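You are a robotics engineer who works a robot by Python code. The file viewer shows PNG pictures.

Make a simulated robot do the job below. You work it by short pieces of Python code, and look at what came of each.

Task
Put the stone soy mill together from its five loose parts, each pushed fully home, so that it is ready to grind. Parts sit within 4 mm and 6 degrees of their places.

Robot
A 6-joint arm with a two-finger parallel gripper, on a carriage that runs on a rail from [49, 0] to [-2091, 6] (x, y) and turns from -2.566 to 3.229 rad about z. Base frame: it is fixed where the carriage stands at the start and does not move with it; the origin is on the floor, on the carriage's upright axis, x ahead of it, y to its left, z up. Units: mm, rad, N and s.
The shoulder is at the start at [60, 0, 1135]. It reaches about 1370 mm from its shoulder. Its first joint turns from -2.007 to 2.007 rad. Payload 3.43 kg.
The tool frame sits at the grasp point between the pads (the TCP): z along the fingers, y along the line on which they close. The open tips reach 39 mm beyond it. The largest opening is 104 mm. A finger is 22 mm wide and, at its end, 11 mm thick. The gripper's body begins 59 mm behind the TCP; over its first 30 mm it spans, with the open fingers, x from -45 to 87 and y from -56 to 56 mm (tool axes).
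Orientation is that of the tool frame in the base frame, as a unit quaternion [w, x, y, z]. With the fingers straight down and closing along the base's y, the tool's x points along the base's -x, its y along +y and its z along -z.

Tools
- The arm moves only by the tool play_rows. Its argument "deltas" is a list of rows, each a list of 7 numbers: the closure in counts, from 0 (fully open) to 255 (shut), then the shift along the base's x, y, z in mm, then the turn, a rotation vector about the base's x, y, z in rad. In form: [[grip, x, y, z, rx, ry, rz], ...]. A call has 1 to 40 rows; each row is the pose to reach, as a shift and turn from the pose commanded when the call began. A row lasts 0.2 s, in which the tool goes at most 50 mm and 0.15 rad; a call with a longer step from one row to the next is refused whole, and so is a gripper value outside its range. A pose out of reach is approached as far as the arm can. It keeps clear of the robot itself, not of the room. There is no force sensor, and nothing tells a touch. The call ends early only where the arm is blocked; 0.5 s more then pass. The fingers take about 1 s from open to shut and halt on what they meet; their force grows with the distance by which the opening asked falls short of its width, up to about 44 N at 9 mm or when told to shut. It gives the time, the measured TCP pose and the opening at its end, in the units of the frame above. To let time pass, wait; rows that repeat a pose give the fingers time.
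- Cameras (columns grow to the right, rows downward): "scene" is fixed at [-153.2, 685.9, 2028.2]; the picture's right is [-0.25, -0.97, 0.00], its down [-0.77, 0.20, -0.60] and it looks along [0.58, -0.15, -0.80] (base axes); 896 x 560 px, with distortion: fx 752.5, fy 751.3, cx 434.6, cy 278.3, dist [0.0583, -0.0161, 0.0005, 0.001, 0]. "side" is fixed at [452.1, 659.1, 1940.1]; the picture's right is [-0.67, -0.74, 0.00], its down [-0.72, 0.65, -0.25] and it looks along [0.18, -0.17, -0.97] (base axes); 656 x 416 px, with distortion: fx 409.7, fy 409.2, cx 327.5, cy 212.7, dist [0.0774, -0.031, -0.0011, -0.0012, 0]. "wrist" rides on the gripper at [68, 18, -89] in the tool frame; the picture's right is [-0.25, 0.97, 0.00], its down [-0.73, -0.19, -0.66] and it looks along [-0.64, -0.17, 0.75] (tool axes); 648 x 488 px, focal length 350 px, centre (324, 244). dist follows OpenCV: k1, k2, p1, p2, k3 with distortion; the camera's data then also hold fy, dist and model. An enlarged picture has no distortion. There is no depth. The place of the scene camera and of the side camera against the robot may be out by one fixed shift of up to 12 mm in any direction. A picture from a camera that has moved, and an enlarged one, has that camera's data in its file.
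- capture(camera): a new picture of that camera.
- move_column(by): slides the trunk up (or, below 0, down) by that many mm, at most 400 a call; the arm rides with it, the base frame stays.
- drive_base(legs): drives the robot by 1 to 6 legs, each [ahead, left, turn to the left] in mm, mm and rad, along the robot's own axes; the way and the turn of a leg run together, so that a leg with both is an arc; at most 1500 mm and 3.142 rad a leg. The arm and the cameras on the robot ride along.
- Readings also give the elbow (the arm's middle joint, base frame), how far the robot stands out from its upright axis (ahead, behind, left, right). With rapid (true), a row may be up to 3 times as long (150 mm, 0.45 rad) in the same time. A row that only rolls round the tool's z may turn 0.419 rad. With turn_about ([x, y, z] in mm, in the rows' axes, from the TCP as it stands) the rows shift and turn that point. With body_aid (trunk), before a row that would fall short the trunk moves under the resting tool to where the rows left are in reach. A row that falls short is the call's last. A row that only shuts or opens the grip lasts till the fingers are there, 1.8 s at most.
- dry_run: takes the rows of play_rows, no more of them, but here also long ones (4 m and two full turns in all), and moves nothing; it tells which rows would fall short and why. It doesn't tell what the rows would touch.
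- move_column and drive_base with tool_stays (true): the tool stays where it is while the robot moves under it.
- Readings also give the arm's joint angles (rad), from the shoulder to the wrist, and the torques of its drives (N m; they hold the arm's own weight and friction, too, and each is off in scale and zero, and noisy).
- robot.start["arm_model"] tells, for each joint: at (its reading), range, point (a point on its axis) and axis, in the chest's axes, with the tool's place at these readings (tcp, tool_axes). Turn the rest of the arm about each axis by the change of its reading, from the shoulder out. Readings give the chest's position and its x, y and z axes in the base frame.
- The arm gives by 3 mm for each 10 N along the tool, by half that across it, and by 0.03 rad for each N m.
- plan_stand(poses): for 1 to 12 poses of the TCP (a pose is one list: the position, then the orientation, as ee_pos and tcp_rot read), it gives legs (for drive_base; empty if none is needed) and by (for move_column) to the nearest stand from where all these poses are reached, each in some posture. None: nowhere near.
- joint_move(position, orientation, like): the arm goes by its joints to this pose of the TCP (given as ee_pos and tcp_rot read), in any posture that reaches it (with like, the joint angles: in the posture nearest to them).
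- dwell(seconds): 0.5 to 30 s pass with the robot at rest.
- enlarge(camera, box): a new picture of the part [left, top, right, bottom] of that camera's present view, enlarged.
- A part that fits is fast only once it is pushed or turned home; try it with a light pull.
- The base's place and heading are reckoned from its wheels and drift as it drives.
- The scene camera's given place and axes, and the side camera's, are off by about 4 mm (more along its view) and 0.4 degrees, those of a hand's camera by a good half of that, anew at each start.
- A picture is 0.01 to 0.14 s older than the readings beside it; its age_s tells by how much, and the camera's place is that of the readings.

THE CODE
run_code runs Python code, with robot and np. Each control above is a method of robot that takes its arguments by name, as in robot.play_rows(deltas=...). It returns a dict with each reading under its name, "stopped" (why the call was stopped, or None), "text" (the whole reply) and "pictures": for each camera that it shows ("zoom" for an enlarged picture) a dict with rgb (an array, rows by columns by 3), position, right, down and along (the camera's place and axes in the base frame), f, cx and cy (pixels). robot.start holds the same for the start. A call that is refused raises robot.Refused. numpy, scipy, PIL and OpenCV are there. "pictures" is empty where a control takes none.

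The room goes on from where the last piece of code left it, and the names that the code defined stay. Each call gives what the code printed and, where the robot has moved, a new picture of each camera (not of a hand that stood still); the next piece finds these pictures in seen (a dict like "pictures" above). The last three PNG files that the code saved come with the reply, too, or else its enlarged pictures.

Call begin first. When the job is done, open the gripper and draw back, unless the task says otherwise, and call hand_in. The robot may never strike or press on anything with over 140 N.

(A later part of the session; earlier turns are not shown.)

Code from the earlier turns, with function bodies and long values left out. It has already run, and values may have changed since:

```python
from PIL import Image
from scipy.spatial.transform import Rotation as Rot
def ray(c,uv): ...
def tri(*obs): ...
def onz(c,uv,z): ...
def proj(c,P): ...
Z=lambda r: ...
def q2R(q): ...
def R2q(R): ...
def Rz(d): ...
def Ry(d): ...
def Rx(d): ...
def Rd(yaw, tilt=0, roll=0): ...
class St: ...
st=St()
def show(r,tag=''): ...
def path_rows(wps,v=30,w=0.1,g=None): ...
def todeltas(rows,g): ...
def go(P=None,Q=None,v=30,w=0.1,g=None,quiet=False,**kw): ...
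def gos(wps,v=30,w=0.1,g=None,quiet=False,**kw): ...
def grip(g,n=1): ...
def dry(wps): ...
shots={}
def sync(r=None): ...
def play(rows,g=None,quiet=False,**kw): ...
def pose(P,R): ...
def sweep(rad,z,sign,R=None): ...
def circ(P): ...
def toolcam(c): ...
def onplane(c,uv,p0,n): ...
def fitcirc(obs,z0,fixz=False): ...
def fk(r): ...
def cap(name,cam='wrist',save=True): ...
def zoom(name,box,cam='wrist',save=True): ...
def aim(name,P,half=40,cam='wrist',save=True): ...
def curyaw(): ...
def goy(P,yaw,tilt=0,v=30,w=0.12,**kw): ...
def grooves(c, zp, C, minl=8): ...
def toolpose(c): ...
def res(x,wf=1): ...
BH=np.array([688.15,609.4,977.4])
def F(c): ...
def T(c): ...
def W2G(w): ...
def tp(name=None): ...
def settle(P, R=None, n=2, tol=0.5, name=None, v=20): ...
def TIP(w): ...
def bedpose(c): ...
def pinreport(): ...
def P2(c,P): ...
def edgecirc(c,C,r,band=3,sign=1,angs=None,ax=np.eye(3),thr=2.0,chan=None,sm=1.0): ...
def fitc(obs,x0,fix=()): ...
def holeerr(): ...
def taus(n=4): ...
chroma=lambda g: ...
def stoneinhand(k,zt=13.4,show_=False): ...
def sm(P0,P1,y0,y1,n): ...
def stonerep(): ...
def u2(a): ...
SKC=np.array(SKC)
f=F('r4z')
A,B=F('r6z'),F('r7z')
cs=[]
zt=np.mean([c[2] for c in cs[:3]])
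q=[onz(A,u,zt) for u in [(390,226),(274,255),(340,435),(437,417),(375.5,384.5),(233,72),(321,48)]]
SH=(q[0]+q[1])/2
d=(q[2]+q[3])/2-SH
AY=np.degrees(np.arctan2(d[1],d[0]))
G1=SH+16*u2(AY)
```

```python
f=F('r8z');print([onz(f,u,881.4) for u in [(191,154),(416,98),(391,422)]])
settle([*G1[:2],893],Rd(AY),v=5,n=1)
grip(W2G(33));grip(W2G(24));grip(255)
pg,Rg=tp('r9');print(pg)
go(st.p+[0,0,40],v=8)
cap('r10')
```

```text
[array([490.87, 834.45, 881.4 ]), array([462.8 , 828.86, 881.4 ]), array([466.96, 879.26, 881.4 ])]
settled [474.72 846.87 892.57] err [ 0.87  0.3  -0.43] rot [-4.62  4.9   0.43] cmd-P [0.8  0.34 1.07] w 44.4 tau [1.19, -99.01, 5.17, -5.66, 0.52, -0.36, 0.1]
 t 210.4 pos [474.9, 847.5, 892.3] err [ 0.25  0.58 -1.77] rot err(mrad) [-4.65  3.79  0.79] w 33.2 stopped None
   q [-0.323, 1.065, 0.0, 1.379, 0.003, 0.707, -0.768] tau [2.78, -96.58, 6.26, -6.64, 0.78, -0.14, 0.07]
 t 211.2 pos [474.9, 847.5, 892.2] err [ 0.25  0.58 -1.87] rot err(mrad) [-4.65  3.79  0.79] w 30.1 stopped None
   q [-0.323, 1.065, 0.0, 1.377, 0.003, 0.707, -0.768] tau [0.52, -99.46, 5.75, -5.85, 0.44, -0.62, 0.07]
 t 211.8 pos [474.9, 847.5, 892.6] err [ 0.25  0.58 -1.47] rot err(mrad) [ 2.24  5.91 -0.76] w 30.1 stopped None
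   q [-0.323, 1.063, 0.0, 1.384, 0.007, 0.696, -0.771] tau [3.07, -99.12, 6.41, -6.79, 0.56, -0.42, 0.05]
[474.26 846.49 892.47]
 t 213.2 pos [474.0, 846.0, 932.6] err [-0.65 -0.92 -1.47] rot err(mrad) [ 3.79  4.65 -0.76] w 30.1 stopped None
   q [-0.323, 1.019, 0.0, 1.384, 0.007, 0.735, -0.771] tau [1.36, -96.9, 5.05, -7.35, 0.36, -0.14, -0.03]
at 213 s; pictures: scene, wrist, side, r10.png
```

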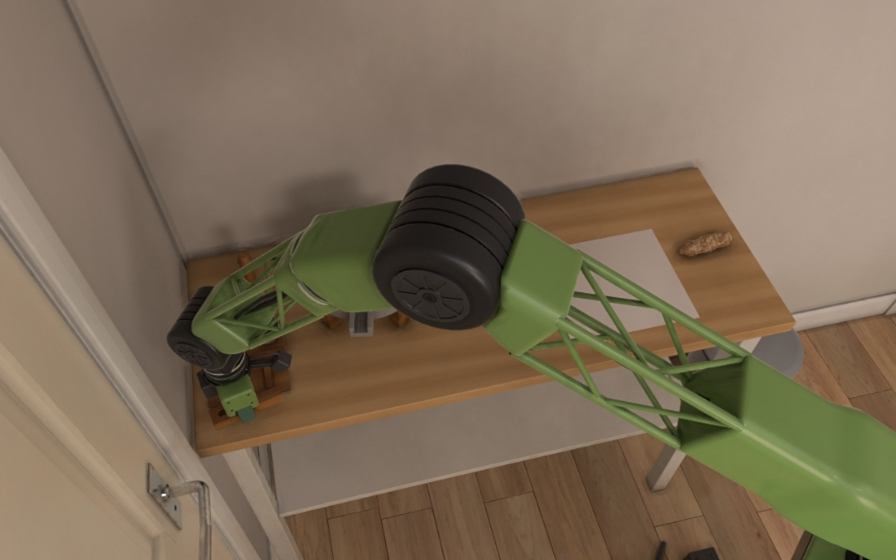

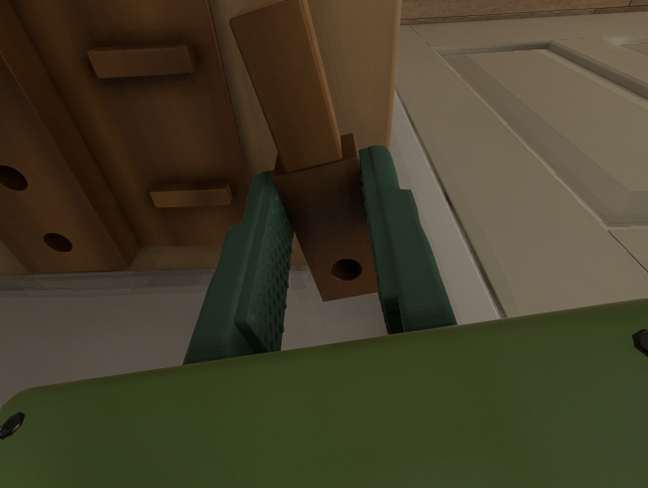

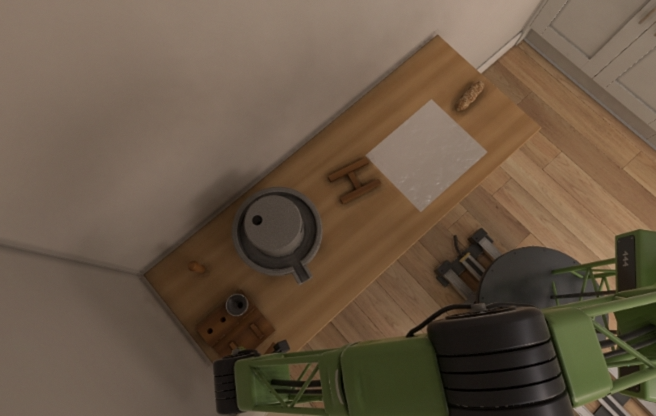

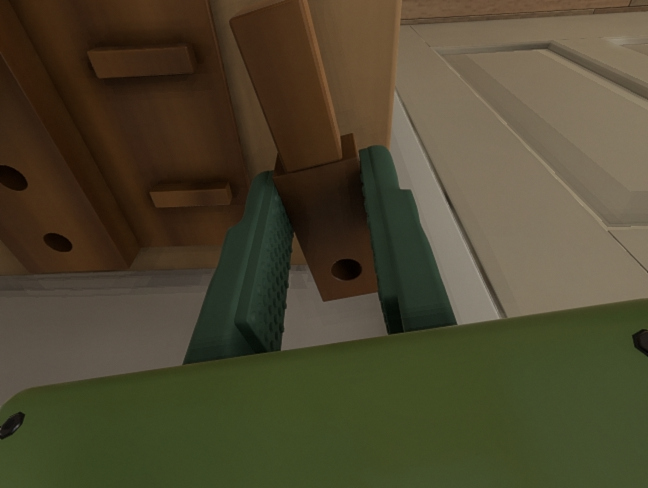

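```python
gos([([470,800,1010],Rd(AY)),([470,600,1010],Rd(120)),([510,465,980],Rd(160))],v=25)
go([510,465,905],v=12)
for z in (897,894.5,892.5):
    go([510,465,z],v=2,quiet=True);p,Rm=tp();print(p,p[2]-z,st.last['joint torques'])
```

```text
t 217.5 pos [509.2, 463.2, 978.9] err [-0.8 -1.8 -1.1] rot err(mrad) [-1.62  2.32  1.34] w 30.1 stopped None
   q [0.021, 0.74, 0.0, 2.072, 0.002, 0.332, -2.131] tau [2.48, -77.69, 4.99, -3.93, 0.13, -0.35, 0.19]
 t 219.4 pos [512.7, 463.7, 903.3] err [ 2.7 -1.3 -1.7] rot err(mrad) [-1.62  2.32 -0.63] w 30.1 stopped None
   q [0.023, 0.848, 0.0, 2.072, 0.003, 0.225, -2.133] tau [3.14, -79.39, 4.37, -0.75, 0.31, -0.22, 0.15]
[509.87 464.44 897.58] 0.5756597602022566 [0.11, -79.73, 5.14, -2.58, 0.54, -0.41, -0.2]
[509.96 464.15 894.41] -0.0859415421699623 [1.38, -78.41, 5.89, -1.45, 0.4, -0.2, 0.09]
[510.1  464.97 893.22] 0.7180803587987157 [1.4, -79.73, 5.16, -1.84, 2.06, -0.28, -1.45]
at 221 s; pictures: scene, wrist, side
```

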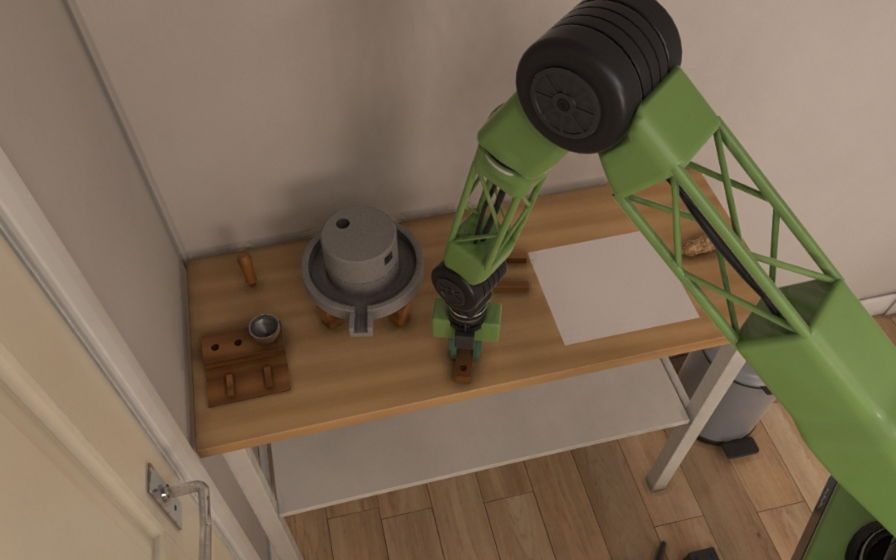

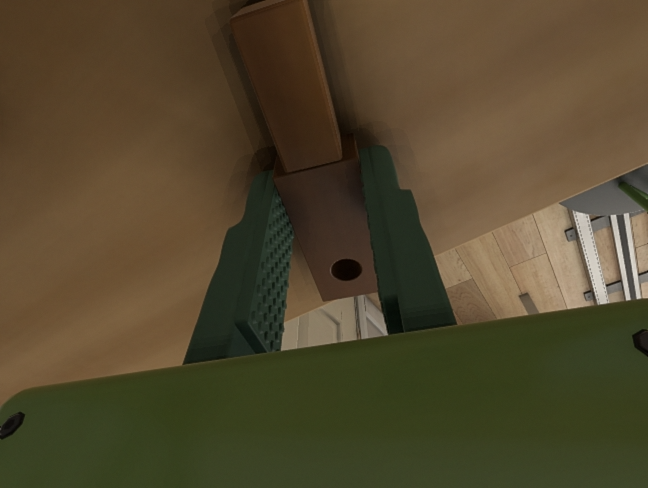

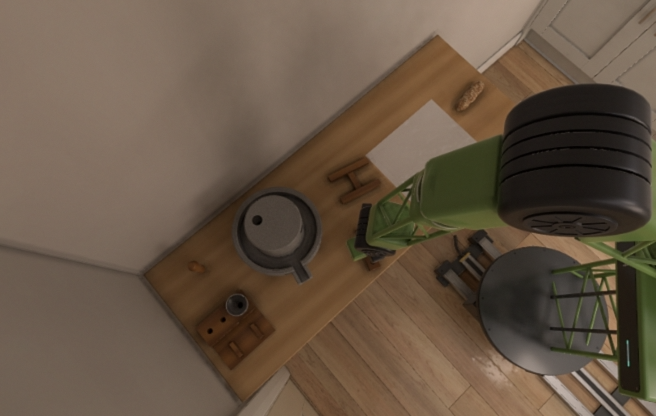

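```python
grip(W2G(44),2)
go([510,465,950],v=10); grip(W2G(80))
AC=np.array([515,463,878.])
go([545,452,955]); aim('u1',AC,115)
goy([505,430,960],70); aim('u2',AC,115)
goy([490,472,950],-20); aim('u3',AC,115)
```

```text
t 222.2 pos [509.0, 465.3, 890.9] err [-1.   0.3 -1.6] rot err(mrad) [-2.32 -1.62 -2.59] w 43.9 stopped None
   q [0.021, 0.866, 0.0, 2.075, -0.009, 0.202, -2.117] tau [2.14, -80.93, 5.14, -1.16, 0.59, -0.22, 0.01]
 t 223.8 pos [509.5, 465.0, 949.0] err [-0.5  0.  -1. ] rot err(mrad) [-2.32 -1.62 -2.59] w 43.9 stopped None
   q [0.019, 0.782, 0.0, 2.077, -0.007, 0.284, -2.119] tau [1.27, -75.65, 7.12, -2.42, 0.46, -0.33, -0.04]
 t 224.6 pos [509.6, 465.2, 948.6] err [-0.4  0.2 -1.4] rot err(mrad) [-2.32 -1.62 -2.59] w 80.1 stopped None
   q [0.019, 0.782, 0.0, 2.075, -0.007, 0.284, -2.119] tau [0.87, -76.49, 5.95, -1.88, 0.37, -0.25, 0.06]
 t 225.5 pos [544.0, 451.5, 953.3] err [-1.  -0.5 -1.7] rot err(mrad) [-1.97  0.35 -2.59] w 80.1 stopped None
   q [0.065, 0.787, 0.0, 2.03, -0.003, 0.326, -2.169] tau [1.98, -78.13, 5.15, -4.94, 0.69, -0.29, 0.06]
 t 228.6 pos [504.5, 429.4, 958.1] err [-0.5 -0.6 -1.9] rot err(mrad) [4.42 0.66 3.65] w 80.1 stopped None
   q [0.058, 0.754, 0.0, 2.133, 0.012, 0.253, -0.611] tau [3.01, -74.39, 5.39, -0.62, 0.18, -0.06, 0.06]
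 t 231.7 pos [488.2, 471.7, 949.6] err [-1.8 -0.3 -0.4] rot err(mrad) [-4.29 -1.27  1.34] w 80.1 stopped None
   q [-0.007, 0.775, 0.0, 2.103, -0.007, 0.264, 1.047] tau [3.03, -77.31, 3.9, -2.23, 0.3, -0.01, -0.06]
at 232 s; pictures: scene, wrist, side, u1z.png, u2z.png, u3z.png
```

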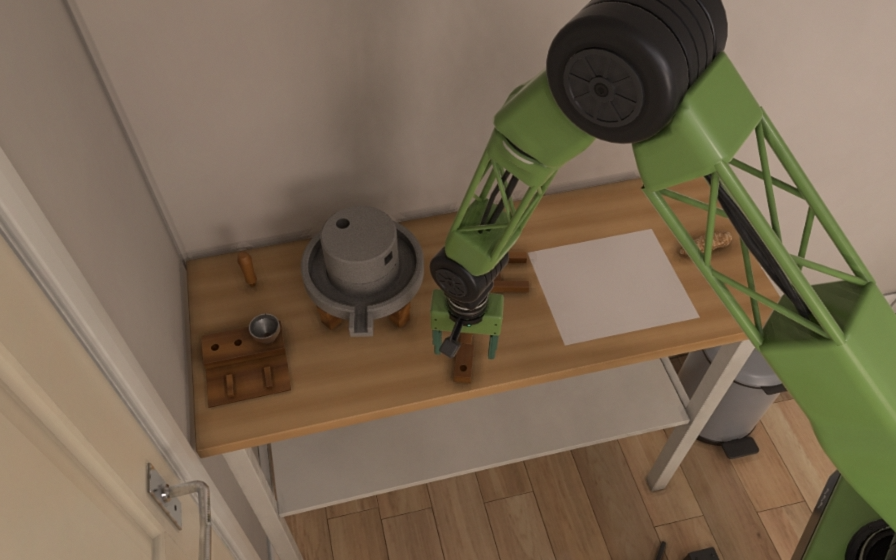

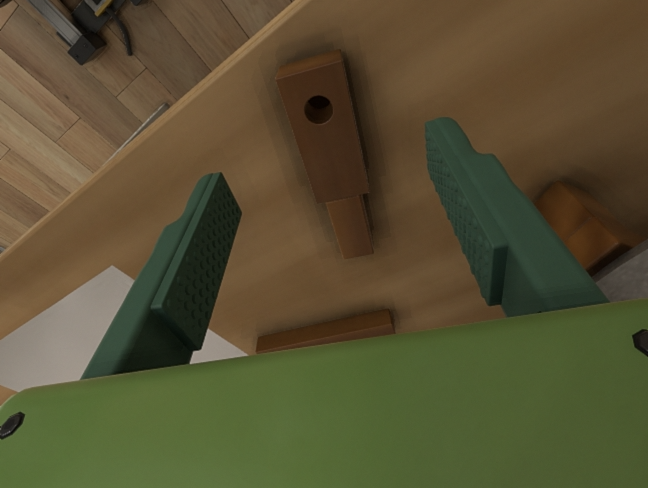

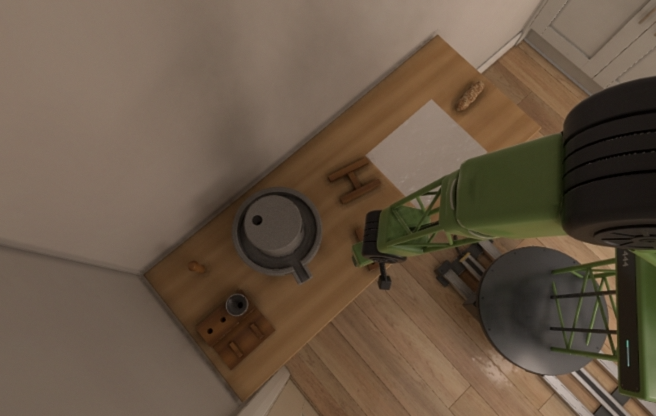

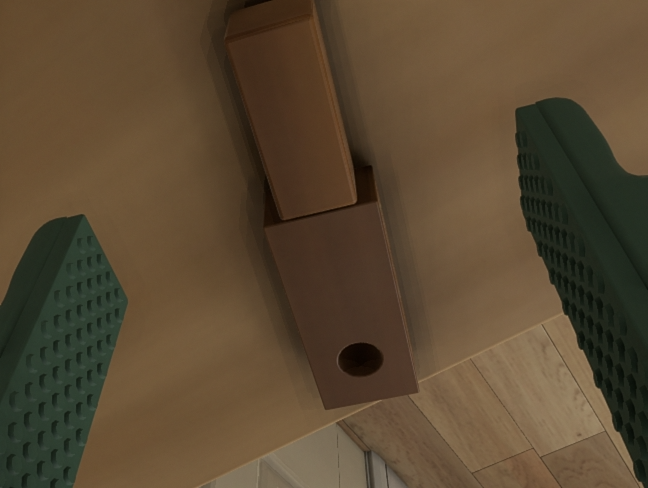

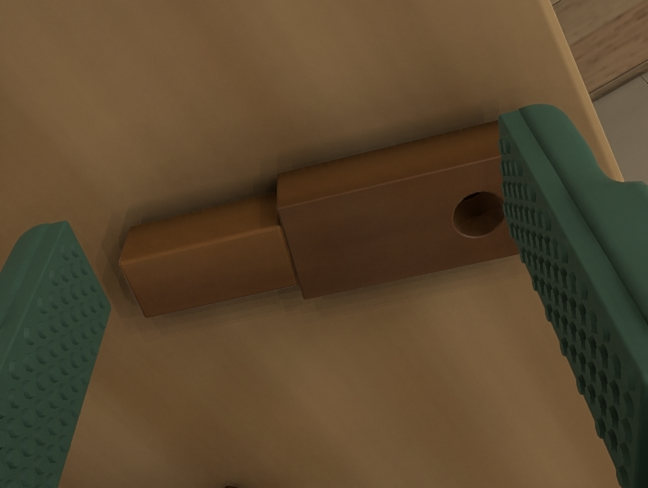

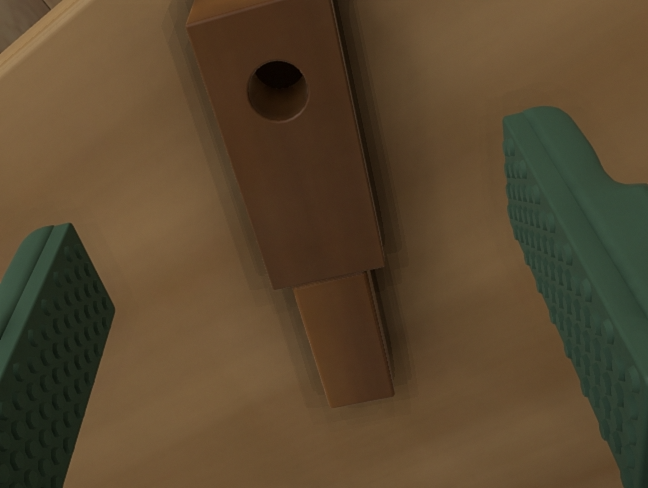

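```python
A,B,C=F('u1z'),F('u2z'),F('u3z')
s1,e1=tri((A,(378,201)),(B,(279,207)),(C,(273,290)));s2,e2=tri((A,(265,226)),(B,(303,298)),(C,(385,266)))
hh,e3=tri((A,(360,360)),(B,(480,214)),(C,(278,91)))
print(s1,e1,s2,e2,hh,e3, np.linalg.norm(s1-s2))
print('bottom',tri((A,(372,166)),(B,(279,174))))
zt=881.3
q=[onz(C,u,zt) for u in [(273,290),(385,266),(278,91),(333,407),(394,397),(187,28),(294,288),(370,271)]];print(np.array(q))
SH=(q[0]+q[1])/2;d=(q[3]+q[4])/2-q[2];AY=np.degrees(np.arctan2(d[1],d[0]));print(SH,AY,[(np.round((p-SH)@u2(AY),1),np.round((p-SH)@u2(AY+90),1)) for p in q])
for u in[(119,262),(146,317),(131,228)]: print(onplane(B,u,SH,[0,0,1])-SH, (onplane(B,u,SH,[0,0,1])-SH)@u2(AY))
```

```text
[518.14 445.63 880.53] [0.51 0.31 0.5 ] [528.53 472.74 880.2 ] [0.25 0.04 0.24] [477.11 476.26 880.55] [0.57 0.25 0.53] 29.036146536338656
bottom (array([518.31, 446.19, 860.89]), array([0.06, 0.06]))
[[517.69 445.43 881.3 ]
 [527.74 472.79 881.3 ]
 [476.78 475.9  881.3 ]
 [561.57 435.83 881.3 ]
 [568.25 452.59 881.3 ]
 [456.07 468.11 881.3 ]
 [520.26 450.23 881.3 ]
 [526.89 468.94 881.3 ]]
[522.72 459.11 881.3 ] -19.777983564293073 [(np.float64(-0.1), np.float64(-14.6)), (np.float64(0.1), np.float64(14.6)), (np.float64(-48.9), np.float64(0.3)), (np.float64(44.4), np.float64(-8.8)), (np.float64(45.1), np.float64(9.3)), (np.float64(-65.8), np.float64(-14.1)), (np.float64(0.7), np.float64(-9.2)), (np.float64(0.6), np.float64(10.7))]
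[ 39.14 -24.48   0.  ] 45.11464202234238
[45.39 -6.69  0.  ] 44.977742051529724
[ 29.56 -30.32   0.  ] 38.08004630581185
at 232 s; pictures: none, as the robot has not moved
```

```python
SH=np.array([523.1,459.1,880.6]);AY=-19.8;TL=8
R=Rd(AY,TL)
tipc=SH-19*u2(AY);tipc[2]=865.3
PG=tipc-R@np.array([0,0,27.7])
go(PG+[0,0,40],R,v=12,g=W2G(40))
settle(PG+[0,0,22],R,v=8,n=1); c=aim('u4',SH,80); f=F(c)
Image.fromarray(shots['u4']['rgb']).save('u4.png')
print(P2(f,[SH+14.6*u2(AY+90),SH-14.6*u2(AY+90),SH+45*u2(AY)+9*u2(AY+90),SH+45*u2(AY)-9*u2(AY+90)]))
```

```text
t 232.7 pos [500.8, 466.1, 932.0] err [-0.8  -0.74 -0.73] rot err(mrad) [ 1.93 -0.87 -0.72] w 39.9 stopped None
   q [-0.026, 0.798, 0.0, 2.126, -0.681, 0.19, 1.728] tau [0.46, -76.93, 4.77, -0.55, 0.39, -0.44, -0.15]
settled [501.64 466.05 914.97] err [ 0.04 -0.79  0.24] rot [ 1.74 -0.44 -1.51] cmd-P [0.64 0.02 1.06] w 39.9 tau [2.59, -76.62, 4.91, -1.83, 0.51, -0.26, 0.31]
[[425.9  216.61]
 [229.1  259.81]
 [435.28 412.93]
 [334.5  431.87]]
at 234 s; pictures: scene, wrist, side, u4z.png, u4.png
```

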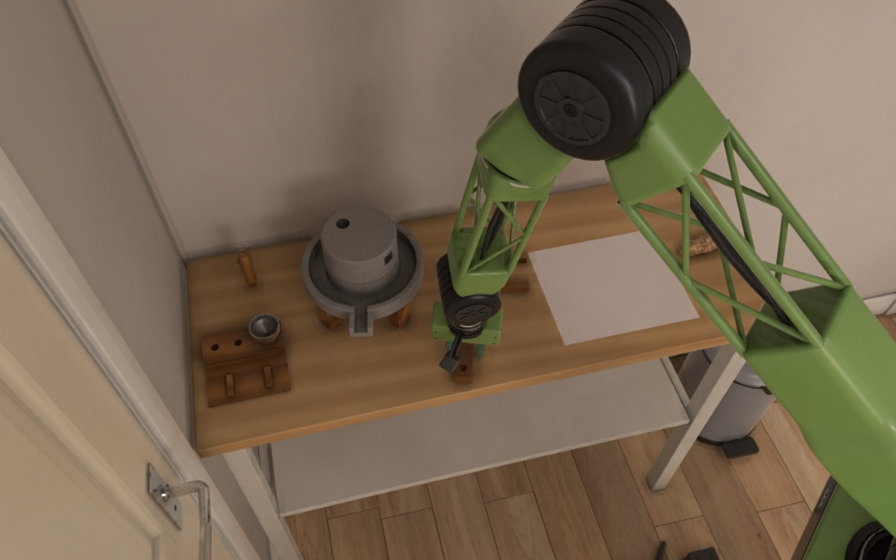

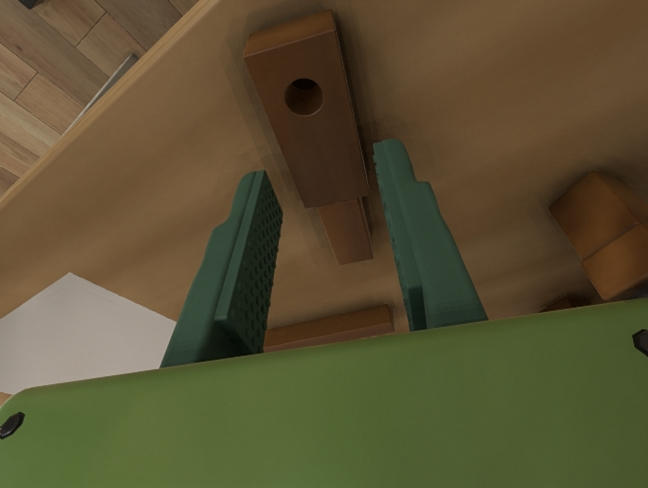

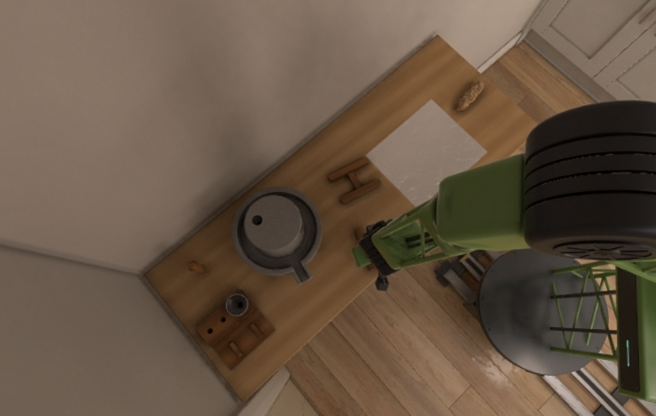

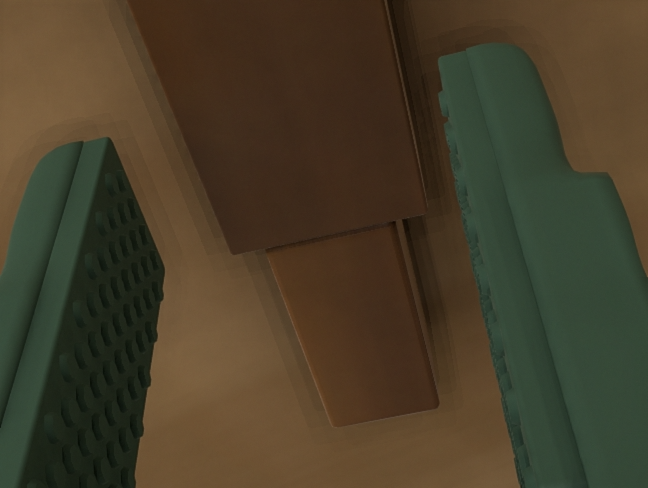

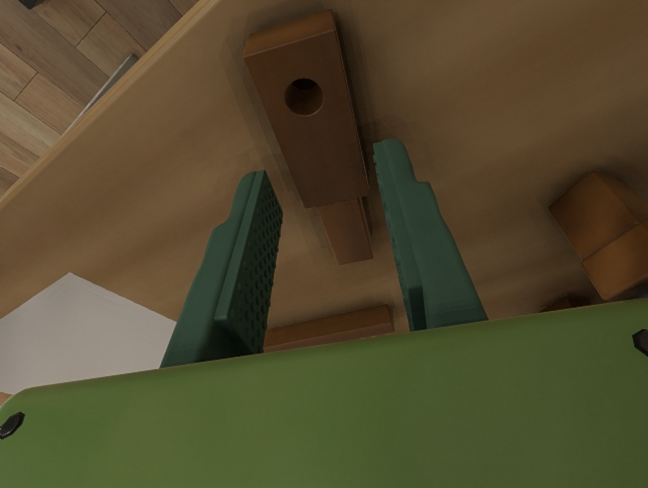

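```python
settle(PG,R,v=5,n=1)
cap('u5',save=False)
grip(W2G(33));grip(W2G(24));grip(255)
pg,Rg=tp('u6');print(pg,Rot.from_matrix(Rg@R.T).as_rotvec()*1e3)
go(st.p+[0,0,30],v=6)
cap('u7'); zoom('u7a',[270,190,400,310]); zoom('u7b',[200,0,400,190])
```

```text
settled [501.93 465.82 892.67] err [ 0.33 -1.02 -0.06] rot [ 2.41 -0.82 -0.51] cmd-P [0.62 0.51 0.89] w 39.9 tau [1.61, -77.83, 5.38, 0.24, 0.39, -0.41, 0.06]
 t 236.5 pos [500.9, 467.8, 892.2] err [-1.31  0.45 -1.42] rot err(mrad) [ 1.93 -0.87 -0.72] w 33.2 stopped None
   q [-0.026, 0.859, 0.0, 2.121, -0.913, 0.152, 1.962] tau [2.3, -78.32, 4.15, -0.28, 0.28, -0.18, 0.17]
 t 237.3 pos [500.7, 467.3, 892.0] err [-1.51 -0.05 -1.62] rot err(mrad) [ 1.93 -0.87 -0.72] w 30.0 stopped None
   q [-0.026, 0.859, 0.0, 2.122, -0.92, 0.152, 1.969] tau [1.38, -80.06, 4.66, -1.67, 0.31, -0.31, 0.01]
 t 237.9 pos [500.7, 467.3, 891.9] err [-1.51 -0.05 -1.72] rot err(mrad) [ 1.93 -0.87 -0.72] w 30.0 stopped None
   q [-0.026, 0.859, 0.0, 2.122, -0.92, 0.152, 1.967] tau [0.16, -78.09, 5.17, -2.17, 0.68, -0.28, 0.19]
[501.49 466.52 892.18] [ 1.03 -0.11 -0.56]
 t 239.3 pos [502.2, 466.1, 922.4] err [-0.01 -1.25 -1.22] rot err(mrad) [ 1.93 -0.87 -0.72] w 30.0 stopped None
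   q [-0.026, 0.813, 0.0, 2.124, -0.73, 0.18, 1.775] tau [0.64, -74.74, 4.37, -2.41, 0.31, -0.44, -0.07]
at 239 s; pictures: scene, wrist, side, u7.png, u7a.png, u7b.png
```

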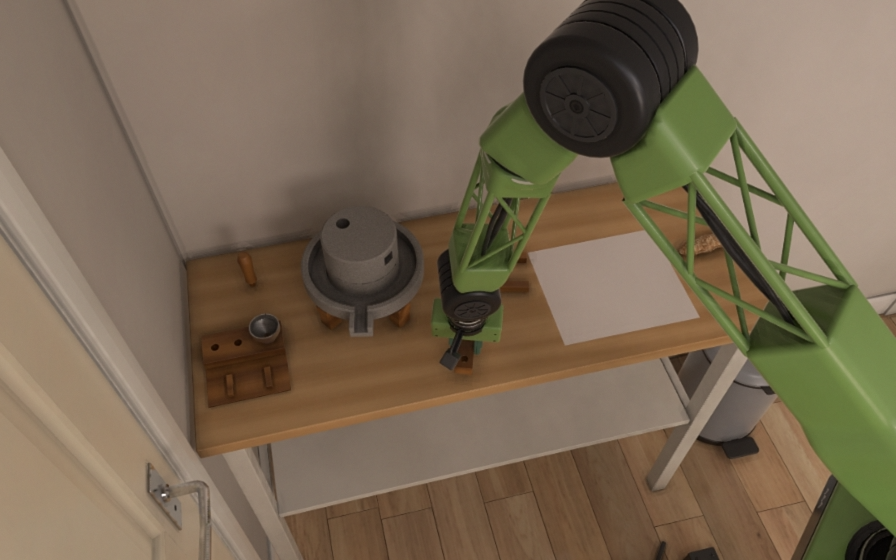

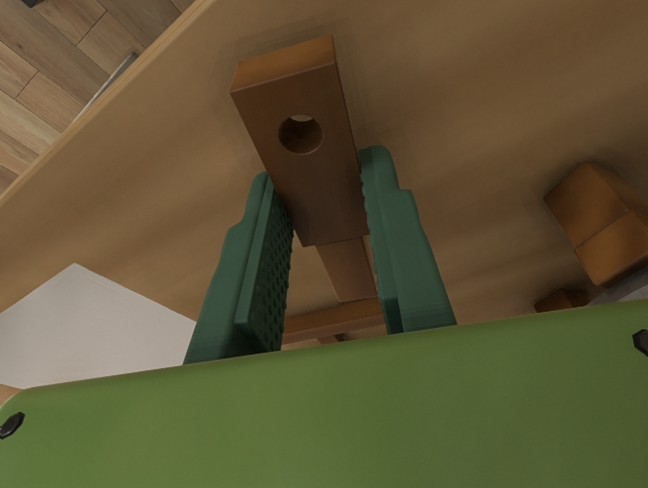

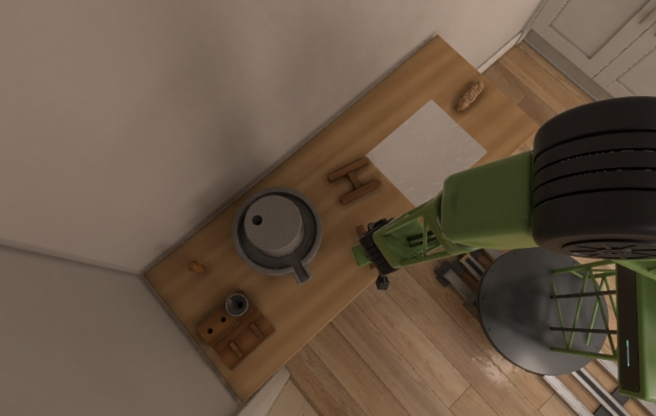

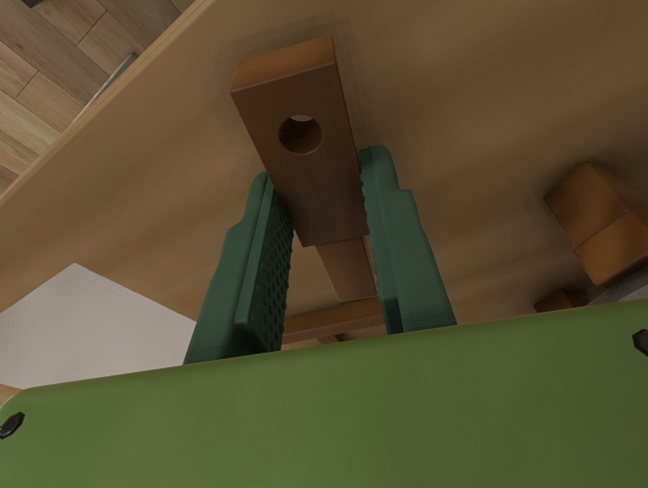

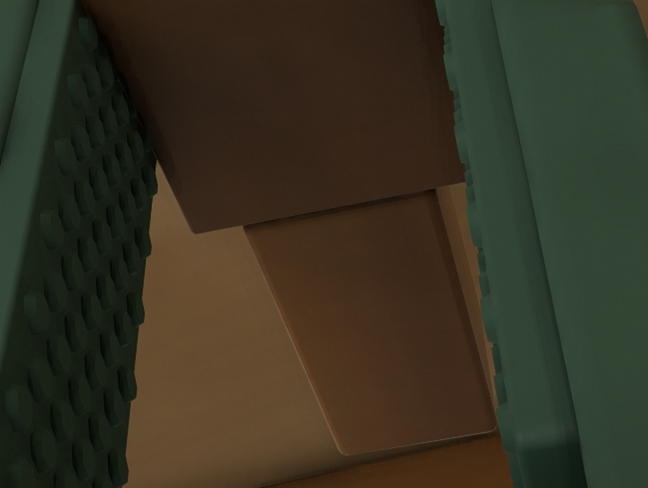

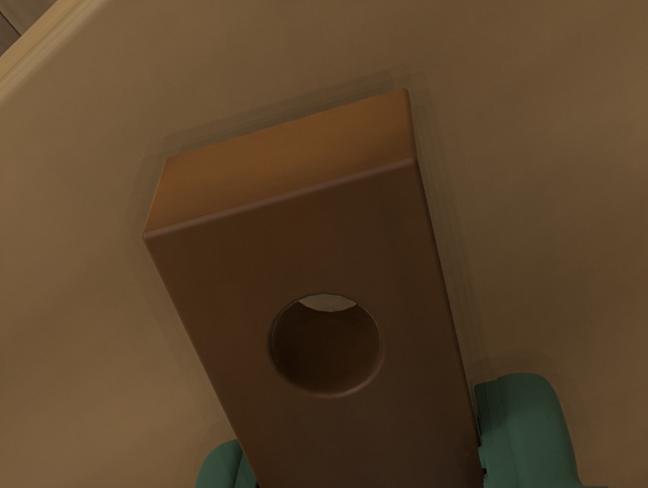

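```python
Rl=Rd(0,TL)   # tool attitude in the level arm frame (x along the tenon)
def Lc(k):
    d=T(k);d['position']=Rl@d['position']
    for a in('right','down','along'): d[a]=Rl@d[a]
    return d
ht=880.6-pg[2]; print(ht)
for k,us in(('u7a',[(194,234),(342,456),(496,432),(244,227),(436,189)]),('u7b',[(143,236),(416,160),(326,344)])):
    for u in us: print(onz(Lc(k),u,ht))
for u in[(167,158),(407,88)]: print('bottom',onz(Lc('u7b'),u,ht-20))
d=np.abs(shots['u6']['rgb'].astype(int)-shots['u7']['rgb'].astype(int)).sum(2)
Image.fromarray(np.hstack([shots['u6']['rgb'][20:320,200:420],shots['u7']['rgb'][20:320,200:420],(0.5*shots['u6']['rgb']+0.5*shots['u7']['rgb']).astype('u1')[20:320,200:420]])).resize((1320,600),Image.LANCZOS).save('m.png')
```

```text
-11.58424556411694
[ 21.56 -14.07 -11.58]
[ 66.14  -9.14 -11.58]
[ 66.55   9.58 -11.58]
[ 21.98  -9.07 -11.58]
[ 21.99  10.08 -11.58]
[-44.1  -13.97 -11.58]
[-43.89  14.75 -11.58]
[-27.2    0.34 -11.58]
bottom [-43.98 -14.08 -31.58]
bottom [-43.75  14.86 -31.58]
at 239 s; pictures: m.png
```

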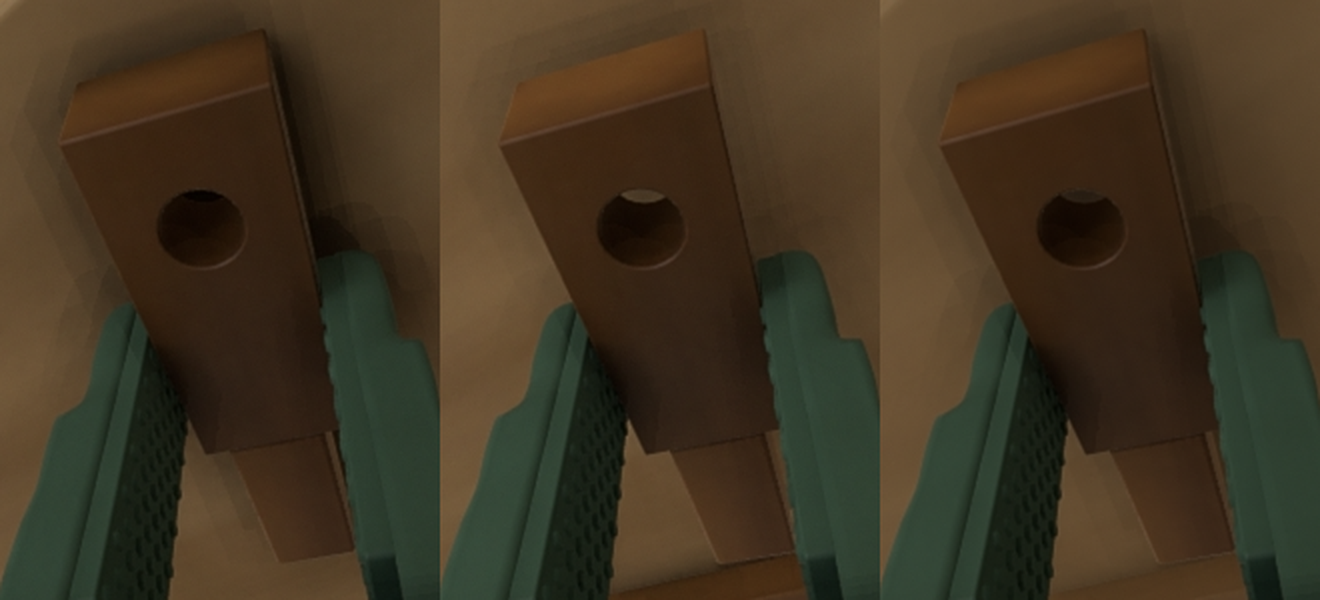

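```python
SKm=SKC.mean(0); SY=40.04; R=Rd(SY,TL)
TT=Rl.T@np.array([67.8,0.1,-22.1])   # tenon tip centre in the tool frame
def armtarget(depth,dy=0,dz=0): return SKm+depth*u2(SY)+dy*u2(SY+90)+[0,0,dz]-R@TT
def armrep(name='tmp'):
    p,Rm=tp(name); d=Rz(-SY)@(p+Rm@TT-SKm); lag=Rz(-SY)@(p-st.p)
    print('tip(depth,left,up)',d,'lag',lag,'rot',Rz(-SY)@Rot.from_matrix(Rm@R.T).as_rotvec()*1e3,st.last['joint torques']); return d,lag
go([505,466,1040],v=15)
go(armtarget(-40),R,v=15,w=0.08)
settle(armtarget(-8),R,v=6)
armrep('v1'); aim('v1',SKm,45)
```

```text
t 241.3 pos [503.4, 464.7, 1039.0] err [-1.6 -1.3 -1. ] rot err(mrad) [ 1.93 -0.87 -0.72] w 30.0 stopped None
   q [-0.021, 0.648, 0.0, 2.1, -0.36, 0.346, 1.389] tau [1.19, -71.74, 4.53, -4.34, 0.23, -0.17, 0.03]
 t 244.5 pos [556.5, 499.6, 1037.9] err [ 0.1   1.06 -1.76] rot err(mrad) [-3.57  4.05  2.99] w 30.0 stopped None
   q [0.024, 0.684, 0.0, 1.99, 0.019, 0.333, -0.058] tau [2.19, -75.91, 5.37, -5.97, 0.46, -0.53, 0.19]
settled [ 580.26  518.99 1039.68] err [-0.65 -0.13  0.02] rot [-1.93  2.82  1.06] cmd-P [0.45 0.71 1.06] w 30.0 tau [1.55, -76.42, 5.67, -3.54, 0.41, -0.72, 0.26]
tip(depth,left,up) [-8.66  0.39 -0.21] lag [-1.38  0.06 -1.03] rot [0.34 3.4  1.06] [1.55, -76.42, 5.67, -3.54, 0.41, -0.72, 0.26]
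at 247 s; pictures: scene, wrist, side, v1z.png
```

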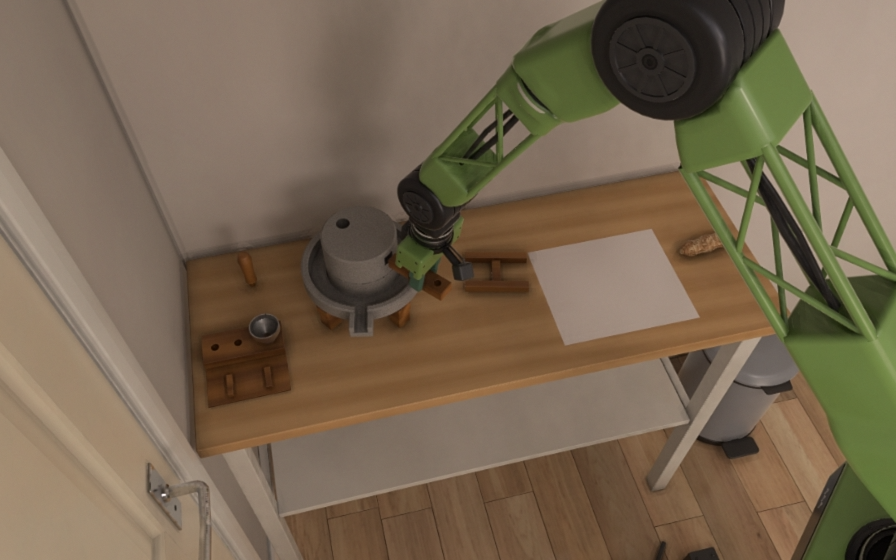

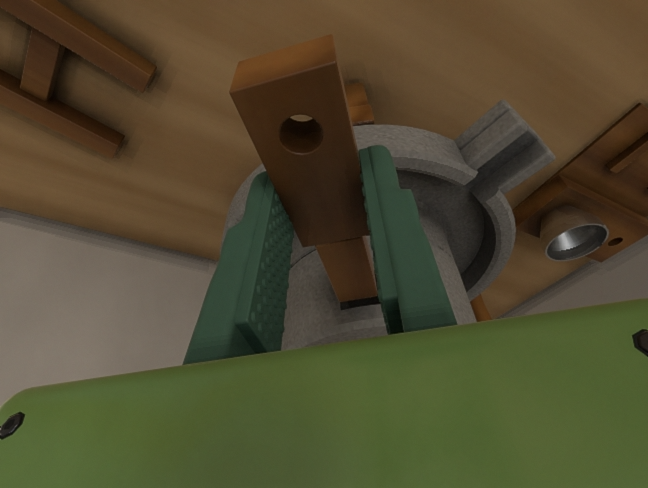

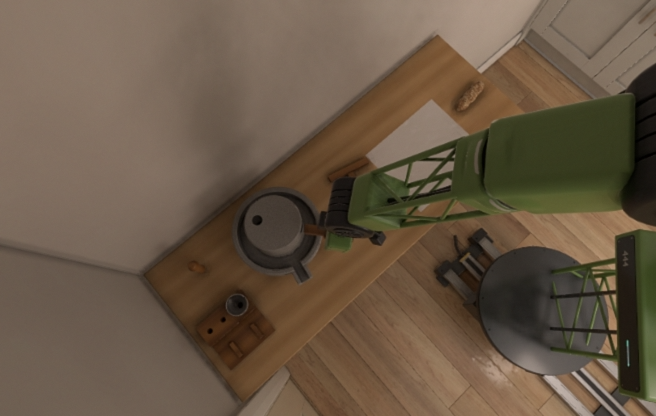

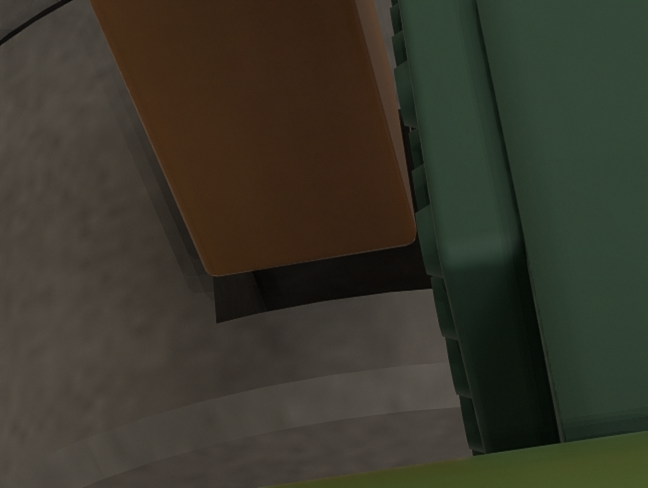

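```python
f=F('v1z');print(P2(f,SKC)); print(Rz(-SY)@(onplane(f,(216.5,323),SKm,u2(SY))-SKC[3]))
for k in range(5):
    go(st.p+3*u2(SY),v=1.5,quiet=True); d,lag=armrep()
    if k==2: aim('v2',SKm,45)
    if lag[0]<-2.5: break
aim('v3',SKm,45)
```

```text
[[204.1  156.95]
 [406.55 121.16]
 [435.63 300.71]
 [217.03 335.81]]
[ 0.12  0.02 -1.46]
tip(depth,left,up) [-6.36  0.22 -0.81] lag [-2.06 -0.14 -1.56] rot [0.44 4.5  1.48] [2.89, -78.32, 6.28, -5.24, 0.69, -0.31, 0.15]
tip(depth,left,up) [-2.29 -0.33  0.11] lag [-1.01 -0.69 -0.72] rot [0.72 3.28 1.22] [1.21, -78.18, 4.05, -4.39, 0.81, -0.5, 0.23]
tip(depth,left,up) [ 1.15 -0.05 -0.43] lag [-0.59 -0.42 -1.29] rot [0.08 2.89 1.69] [2.58, -78.55, 6.59, -3.97, 0.66, -0.68, 0.24]
tip(depth,left,up) [ 3.73  0.26 -0.25] lag [-0.9  -0.14 -0.79] rot [0.99 7.63 1.85] [3.9, -80.35, 6.0, -2.52, 0.31, -0.57, 0.36]
tip(depth,left,up) [ 7.05 -0.23 -0.53] lag [-0.67 -0.58 -1.33] rot [-0.05  3.7   1.57] [2.17, -81.5, 5.91, -5.08, 0.35, -0.74, -0.12]
at 250 s; pictures: scene, wrist, side, v2z.png, v3z.png
```

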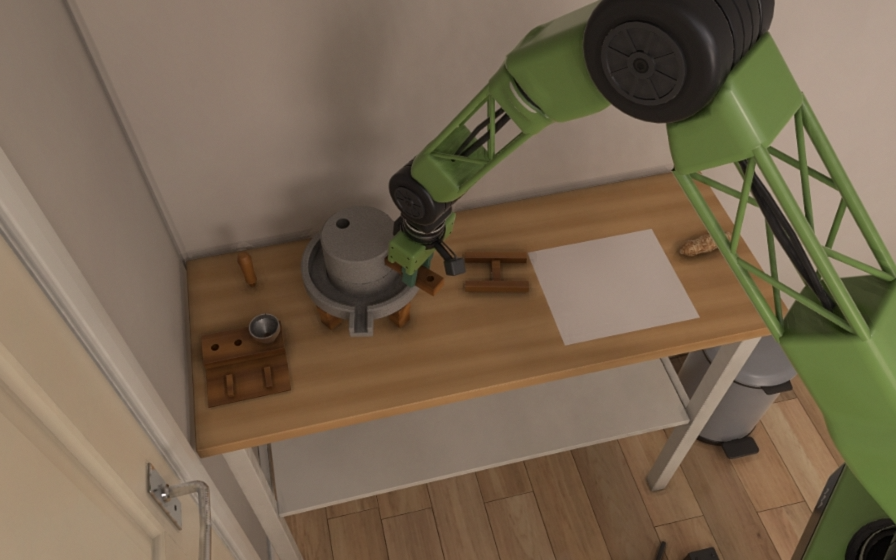

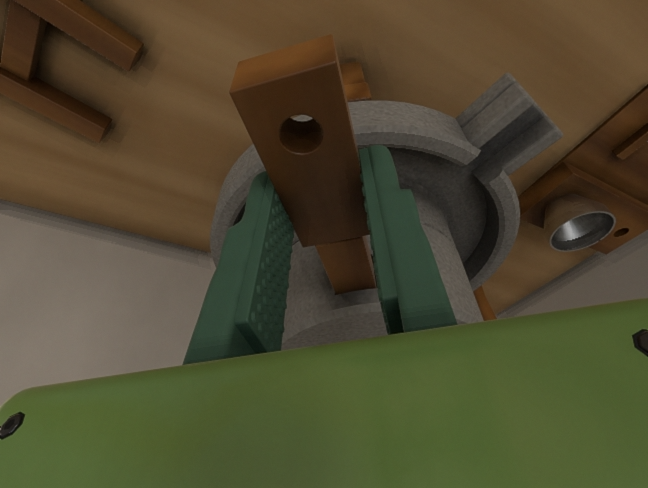

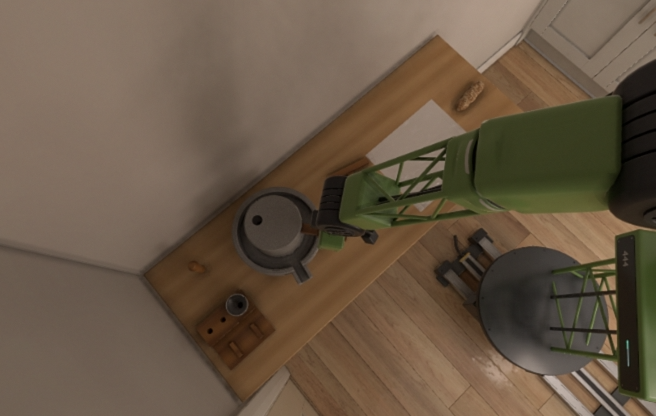

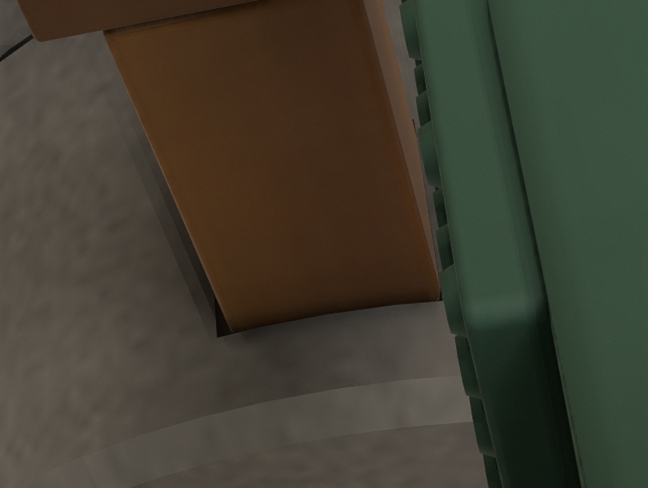

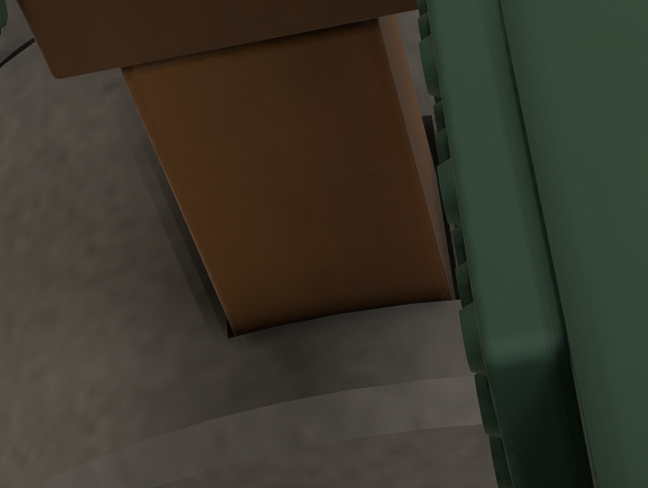

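```python
for s in (6,6,6,6,6,4,2,2,2):
    go(st.p+s*u2(SY),v=2,quiet=True); d,lag=armrep()
    if lag[0]<-3.0: break
aim('v4',SKm,60)
```

```text
tip(depth,left,up) [13.5  -0.2   0.23] lag [-0.21 -0.54 -0.55] rot [0.06 4.05 1.32] [1.62, -80.32, 6.25, -4.38, 0.58, -0.48, 0.07]
tip(depth,left,up) [19.41  0.19 -0.35] lag [-0.3  -0.23 -1.15] rot [0.4  3.84 2.35] [-0.34, -79.2, 5.74, -5.99, 0.48, -0.74, -0.05]
tip(depth,left,up) [24.9   0.22 -0.48] lag [-0.82 -0.16 -1.3 ] rot [0.11 3.43 1.77] [2.77, -80.68, 5.31, -6.34, 0.54, -0.42, 0.12]
tip(depth,left,up) [31.27  0.29 -1.27] lag [-0.42 -0.15 -1.99] rot [0.23 4.94 2.69] [3.06, -81.3, 5.76, -5.74, 0.64, -0.57, 0.16]
tip(depth,left,up) [37.17 -0.39 -0.44] lag [-0.54 -0.81 -1.22] rot [-0.24  4.14  2.63] [3.78, -81.71, 3.44, -5.57, 0.25, -0.73, 0.15]
tip(depth,left,up) [41.21 -0.17 -0.5 ] lag [-0.5  -0.5  -1.31] rot [-0.3   3.63  1.34] [0.71, -80.35, 5.84, -5.34, 0.65, -0.71, -0.08]
tip(depth,left,up) [42.86 -0.01 -0.41] lag [-0.84 -0.43 -1.17] rot [-0.06  4.34  2.4 ] [2.67, -81.91, 5.78, -4.12, 0.65, -0.46, 0.19]
tip(depth,left,up) [43.35 -0.04 -0.6 ] lag [-2.3  -0.36 -1.2 ] rot [0.51 6.76 0.95] [-1.69, -83.32, 4.61, -7.24, 0.64, -2.24, -0.04]
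tip(depth,left,up) [44.79 -0.2   0.06] lag [-2.8  -0.61 -0.37] rot [0.9  9.24 2.09] [2.22, -85.35, 5.72, -8.88, 0.39, -2.9, -0.11]
at 257 s; pictures: scene, wrist, side, v4z.png
```

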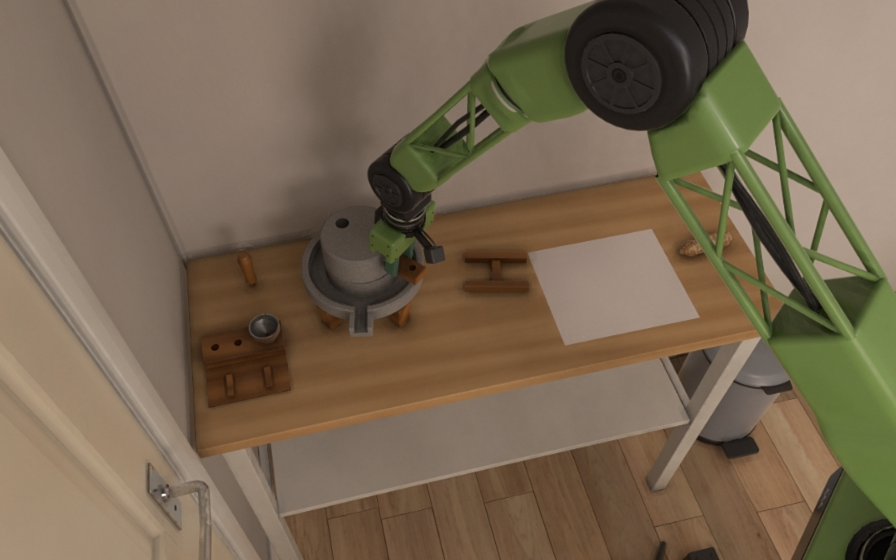

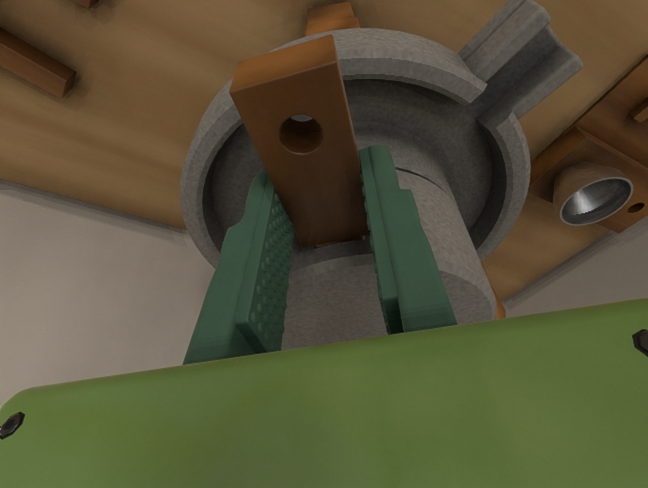

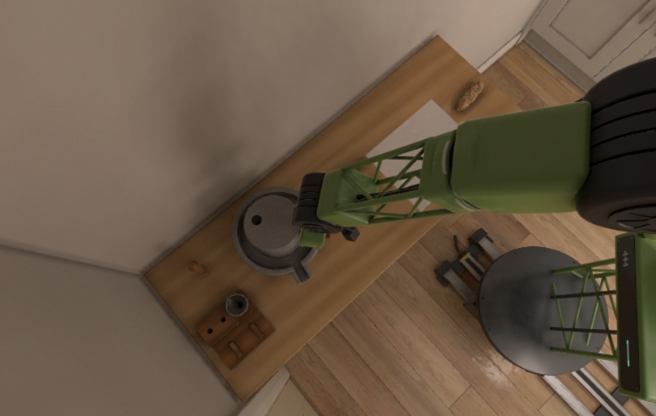

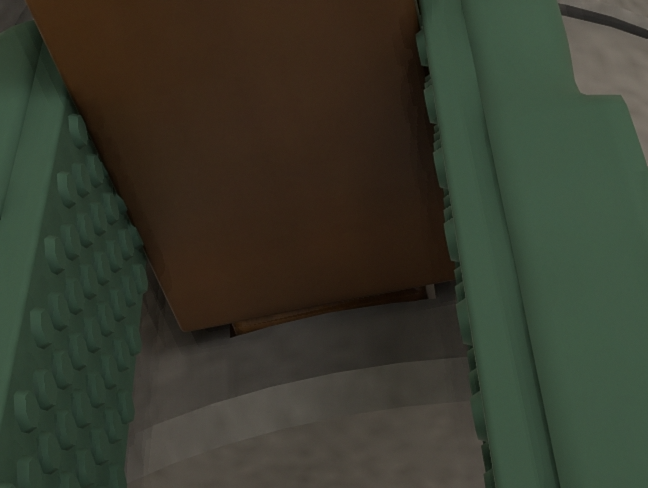

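```python
aim('v4s',BH+[0,0,10],50,cam='scene',save=False)
for i,s in enumerate((2,2,2)):
    go(st.p+s*u2(SY),v=1,quiet=True); d,lag=armrep()
    zoom('v5%d'%i,[290,215,400,275],save=False)
    if st.last['joint torques'][5]<-6.5: break
aim('v5s',BH+[0,0,10],50,cam='scene',save=False)
Image.fromarray(np.vstack([shots['v5%d'%j]['rgb'] for j in range(i+1)])).save('m.png')
Image.fromarray(np.vstack([shots['v4sz']['rgb'],shots['v5sz']['rgb']])).save('m2.png')
```

```text
tip(depth,left,up) [44.66 -0.38 -0.39] lag [-4.88 -0.7  -0.67] rot [-0.04 11.46  0.97] [-0.75, -85.45, 4.8, -10.98, 0.62, -3.04, 0.13]
tip(depth,left,up) [45.82 -0.73 -1.14] lag [-5.64 -0.96 -1.19] rot [-0.36 14.87 -0.27] [-1.02, -87.12, 4.86, -14.01, 0.28, -5.02, 0.01]
tip(depth,left,up) [45.69 -0.66 -1.26] lag [-7.72 -0.98 -1.17] rot [-0.21 16.86  1.06] [1.15, -84.35, 6.51, -16.3, 0.74, -6.07, 0.06]
at 259 s; pictures: scene, wrist, side, m.png, m2.png
```

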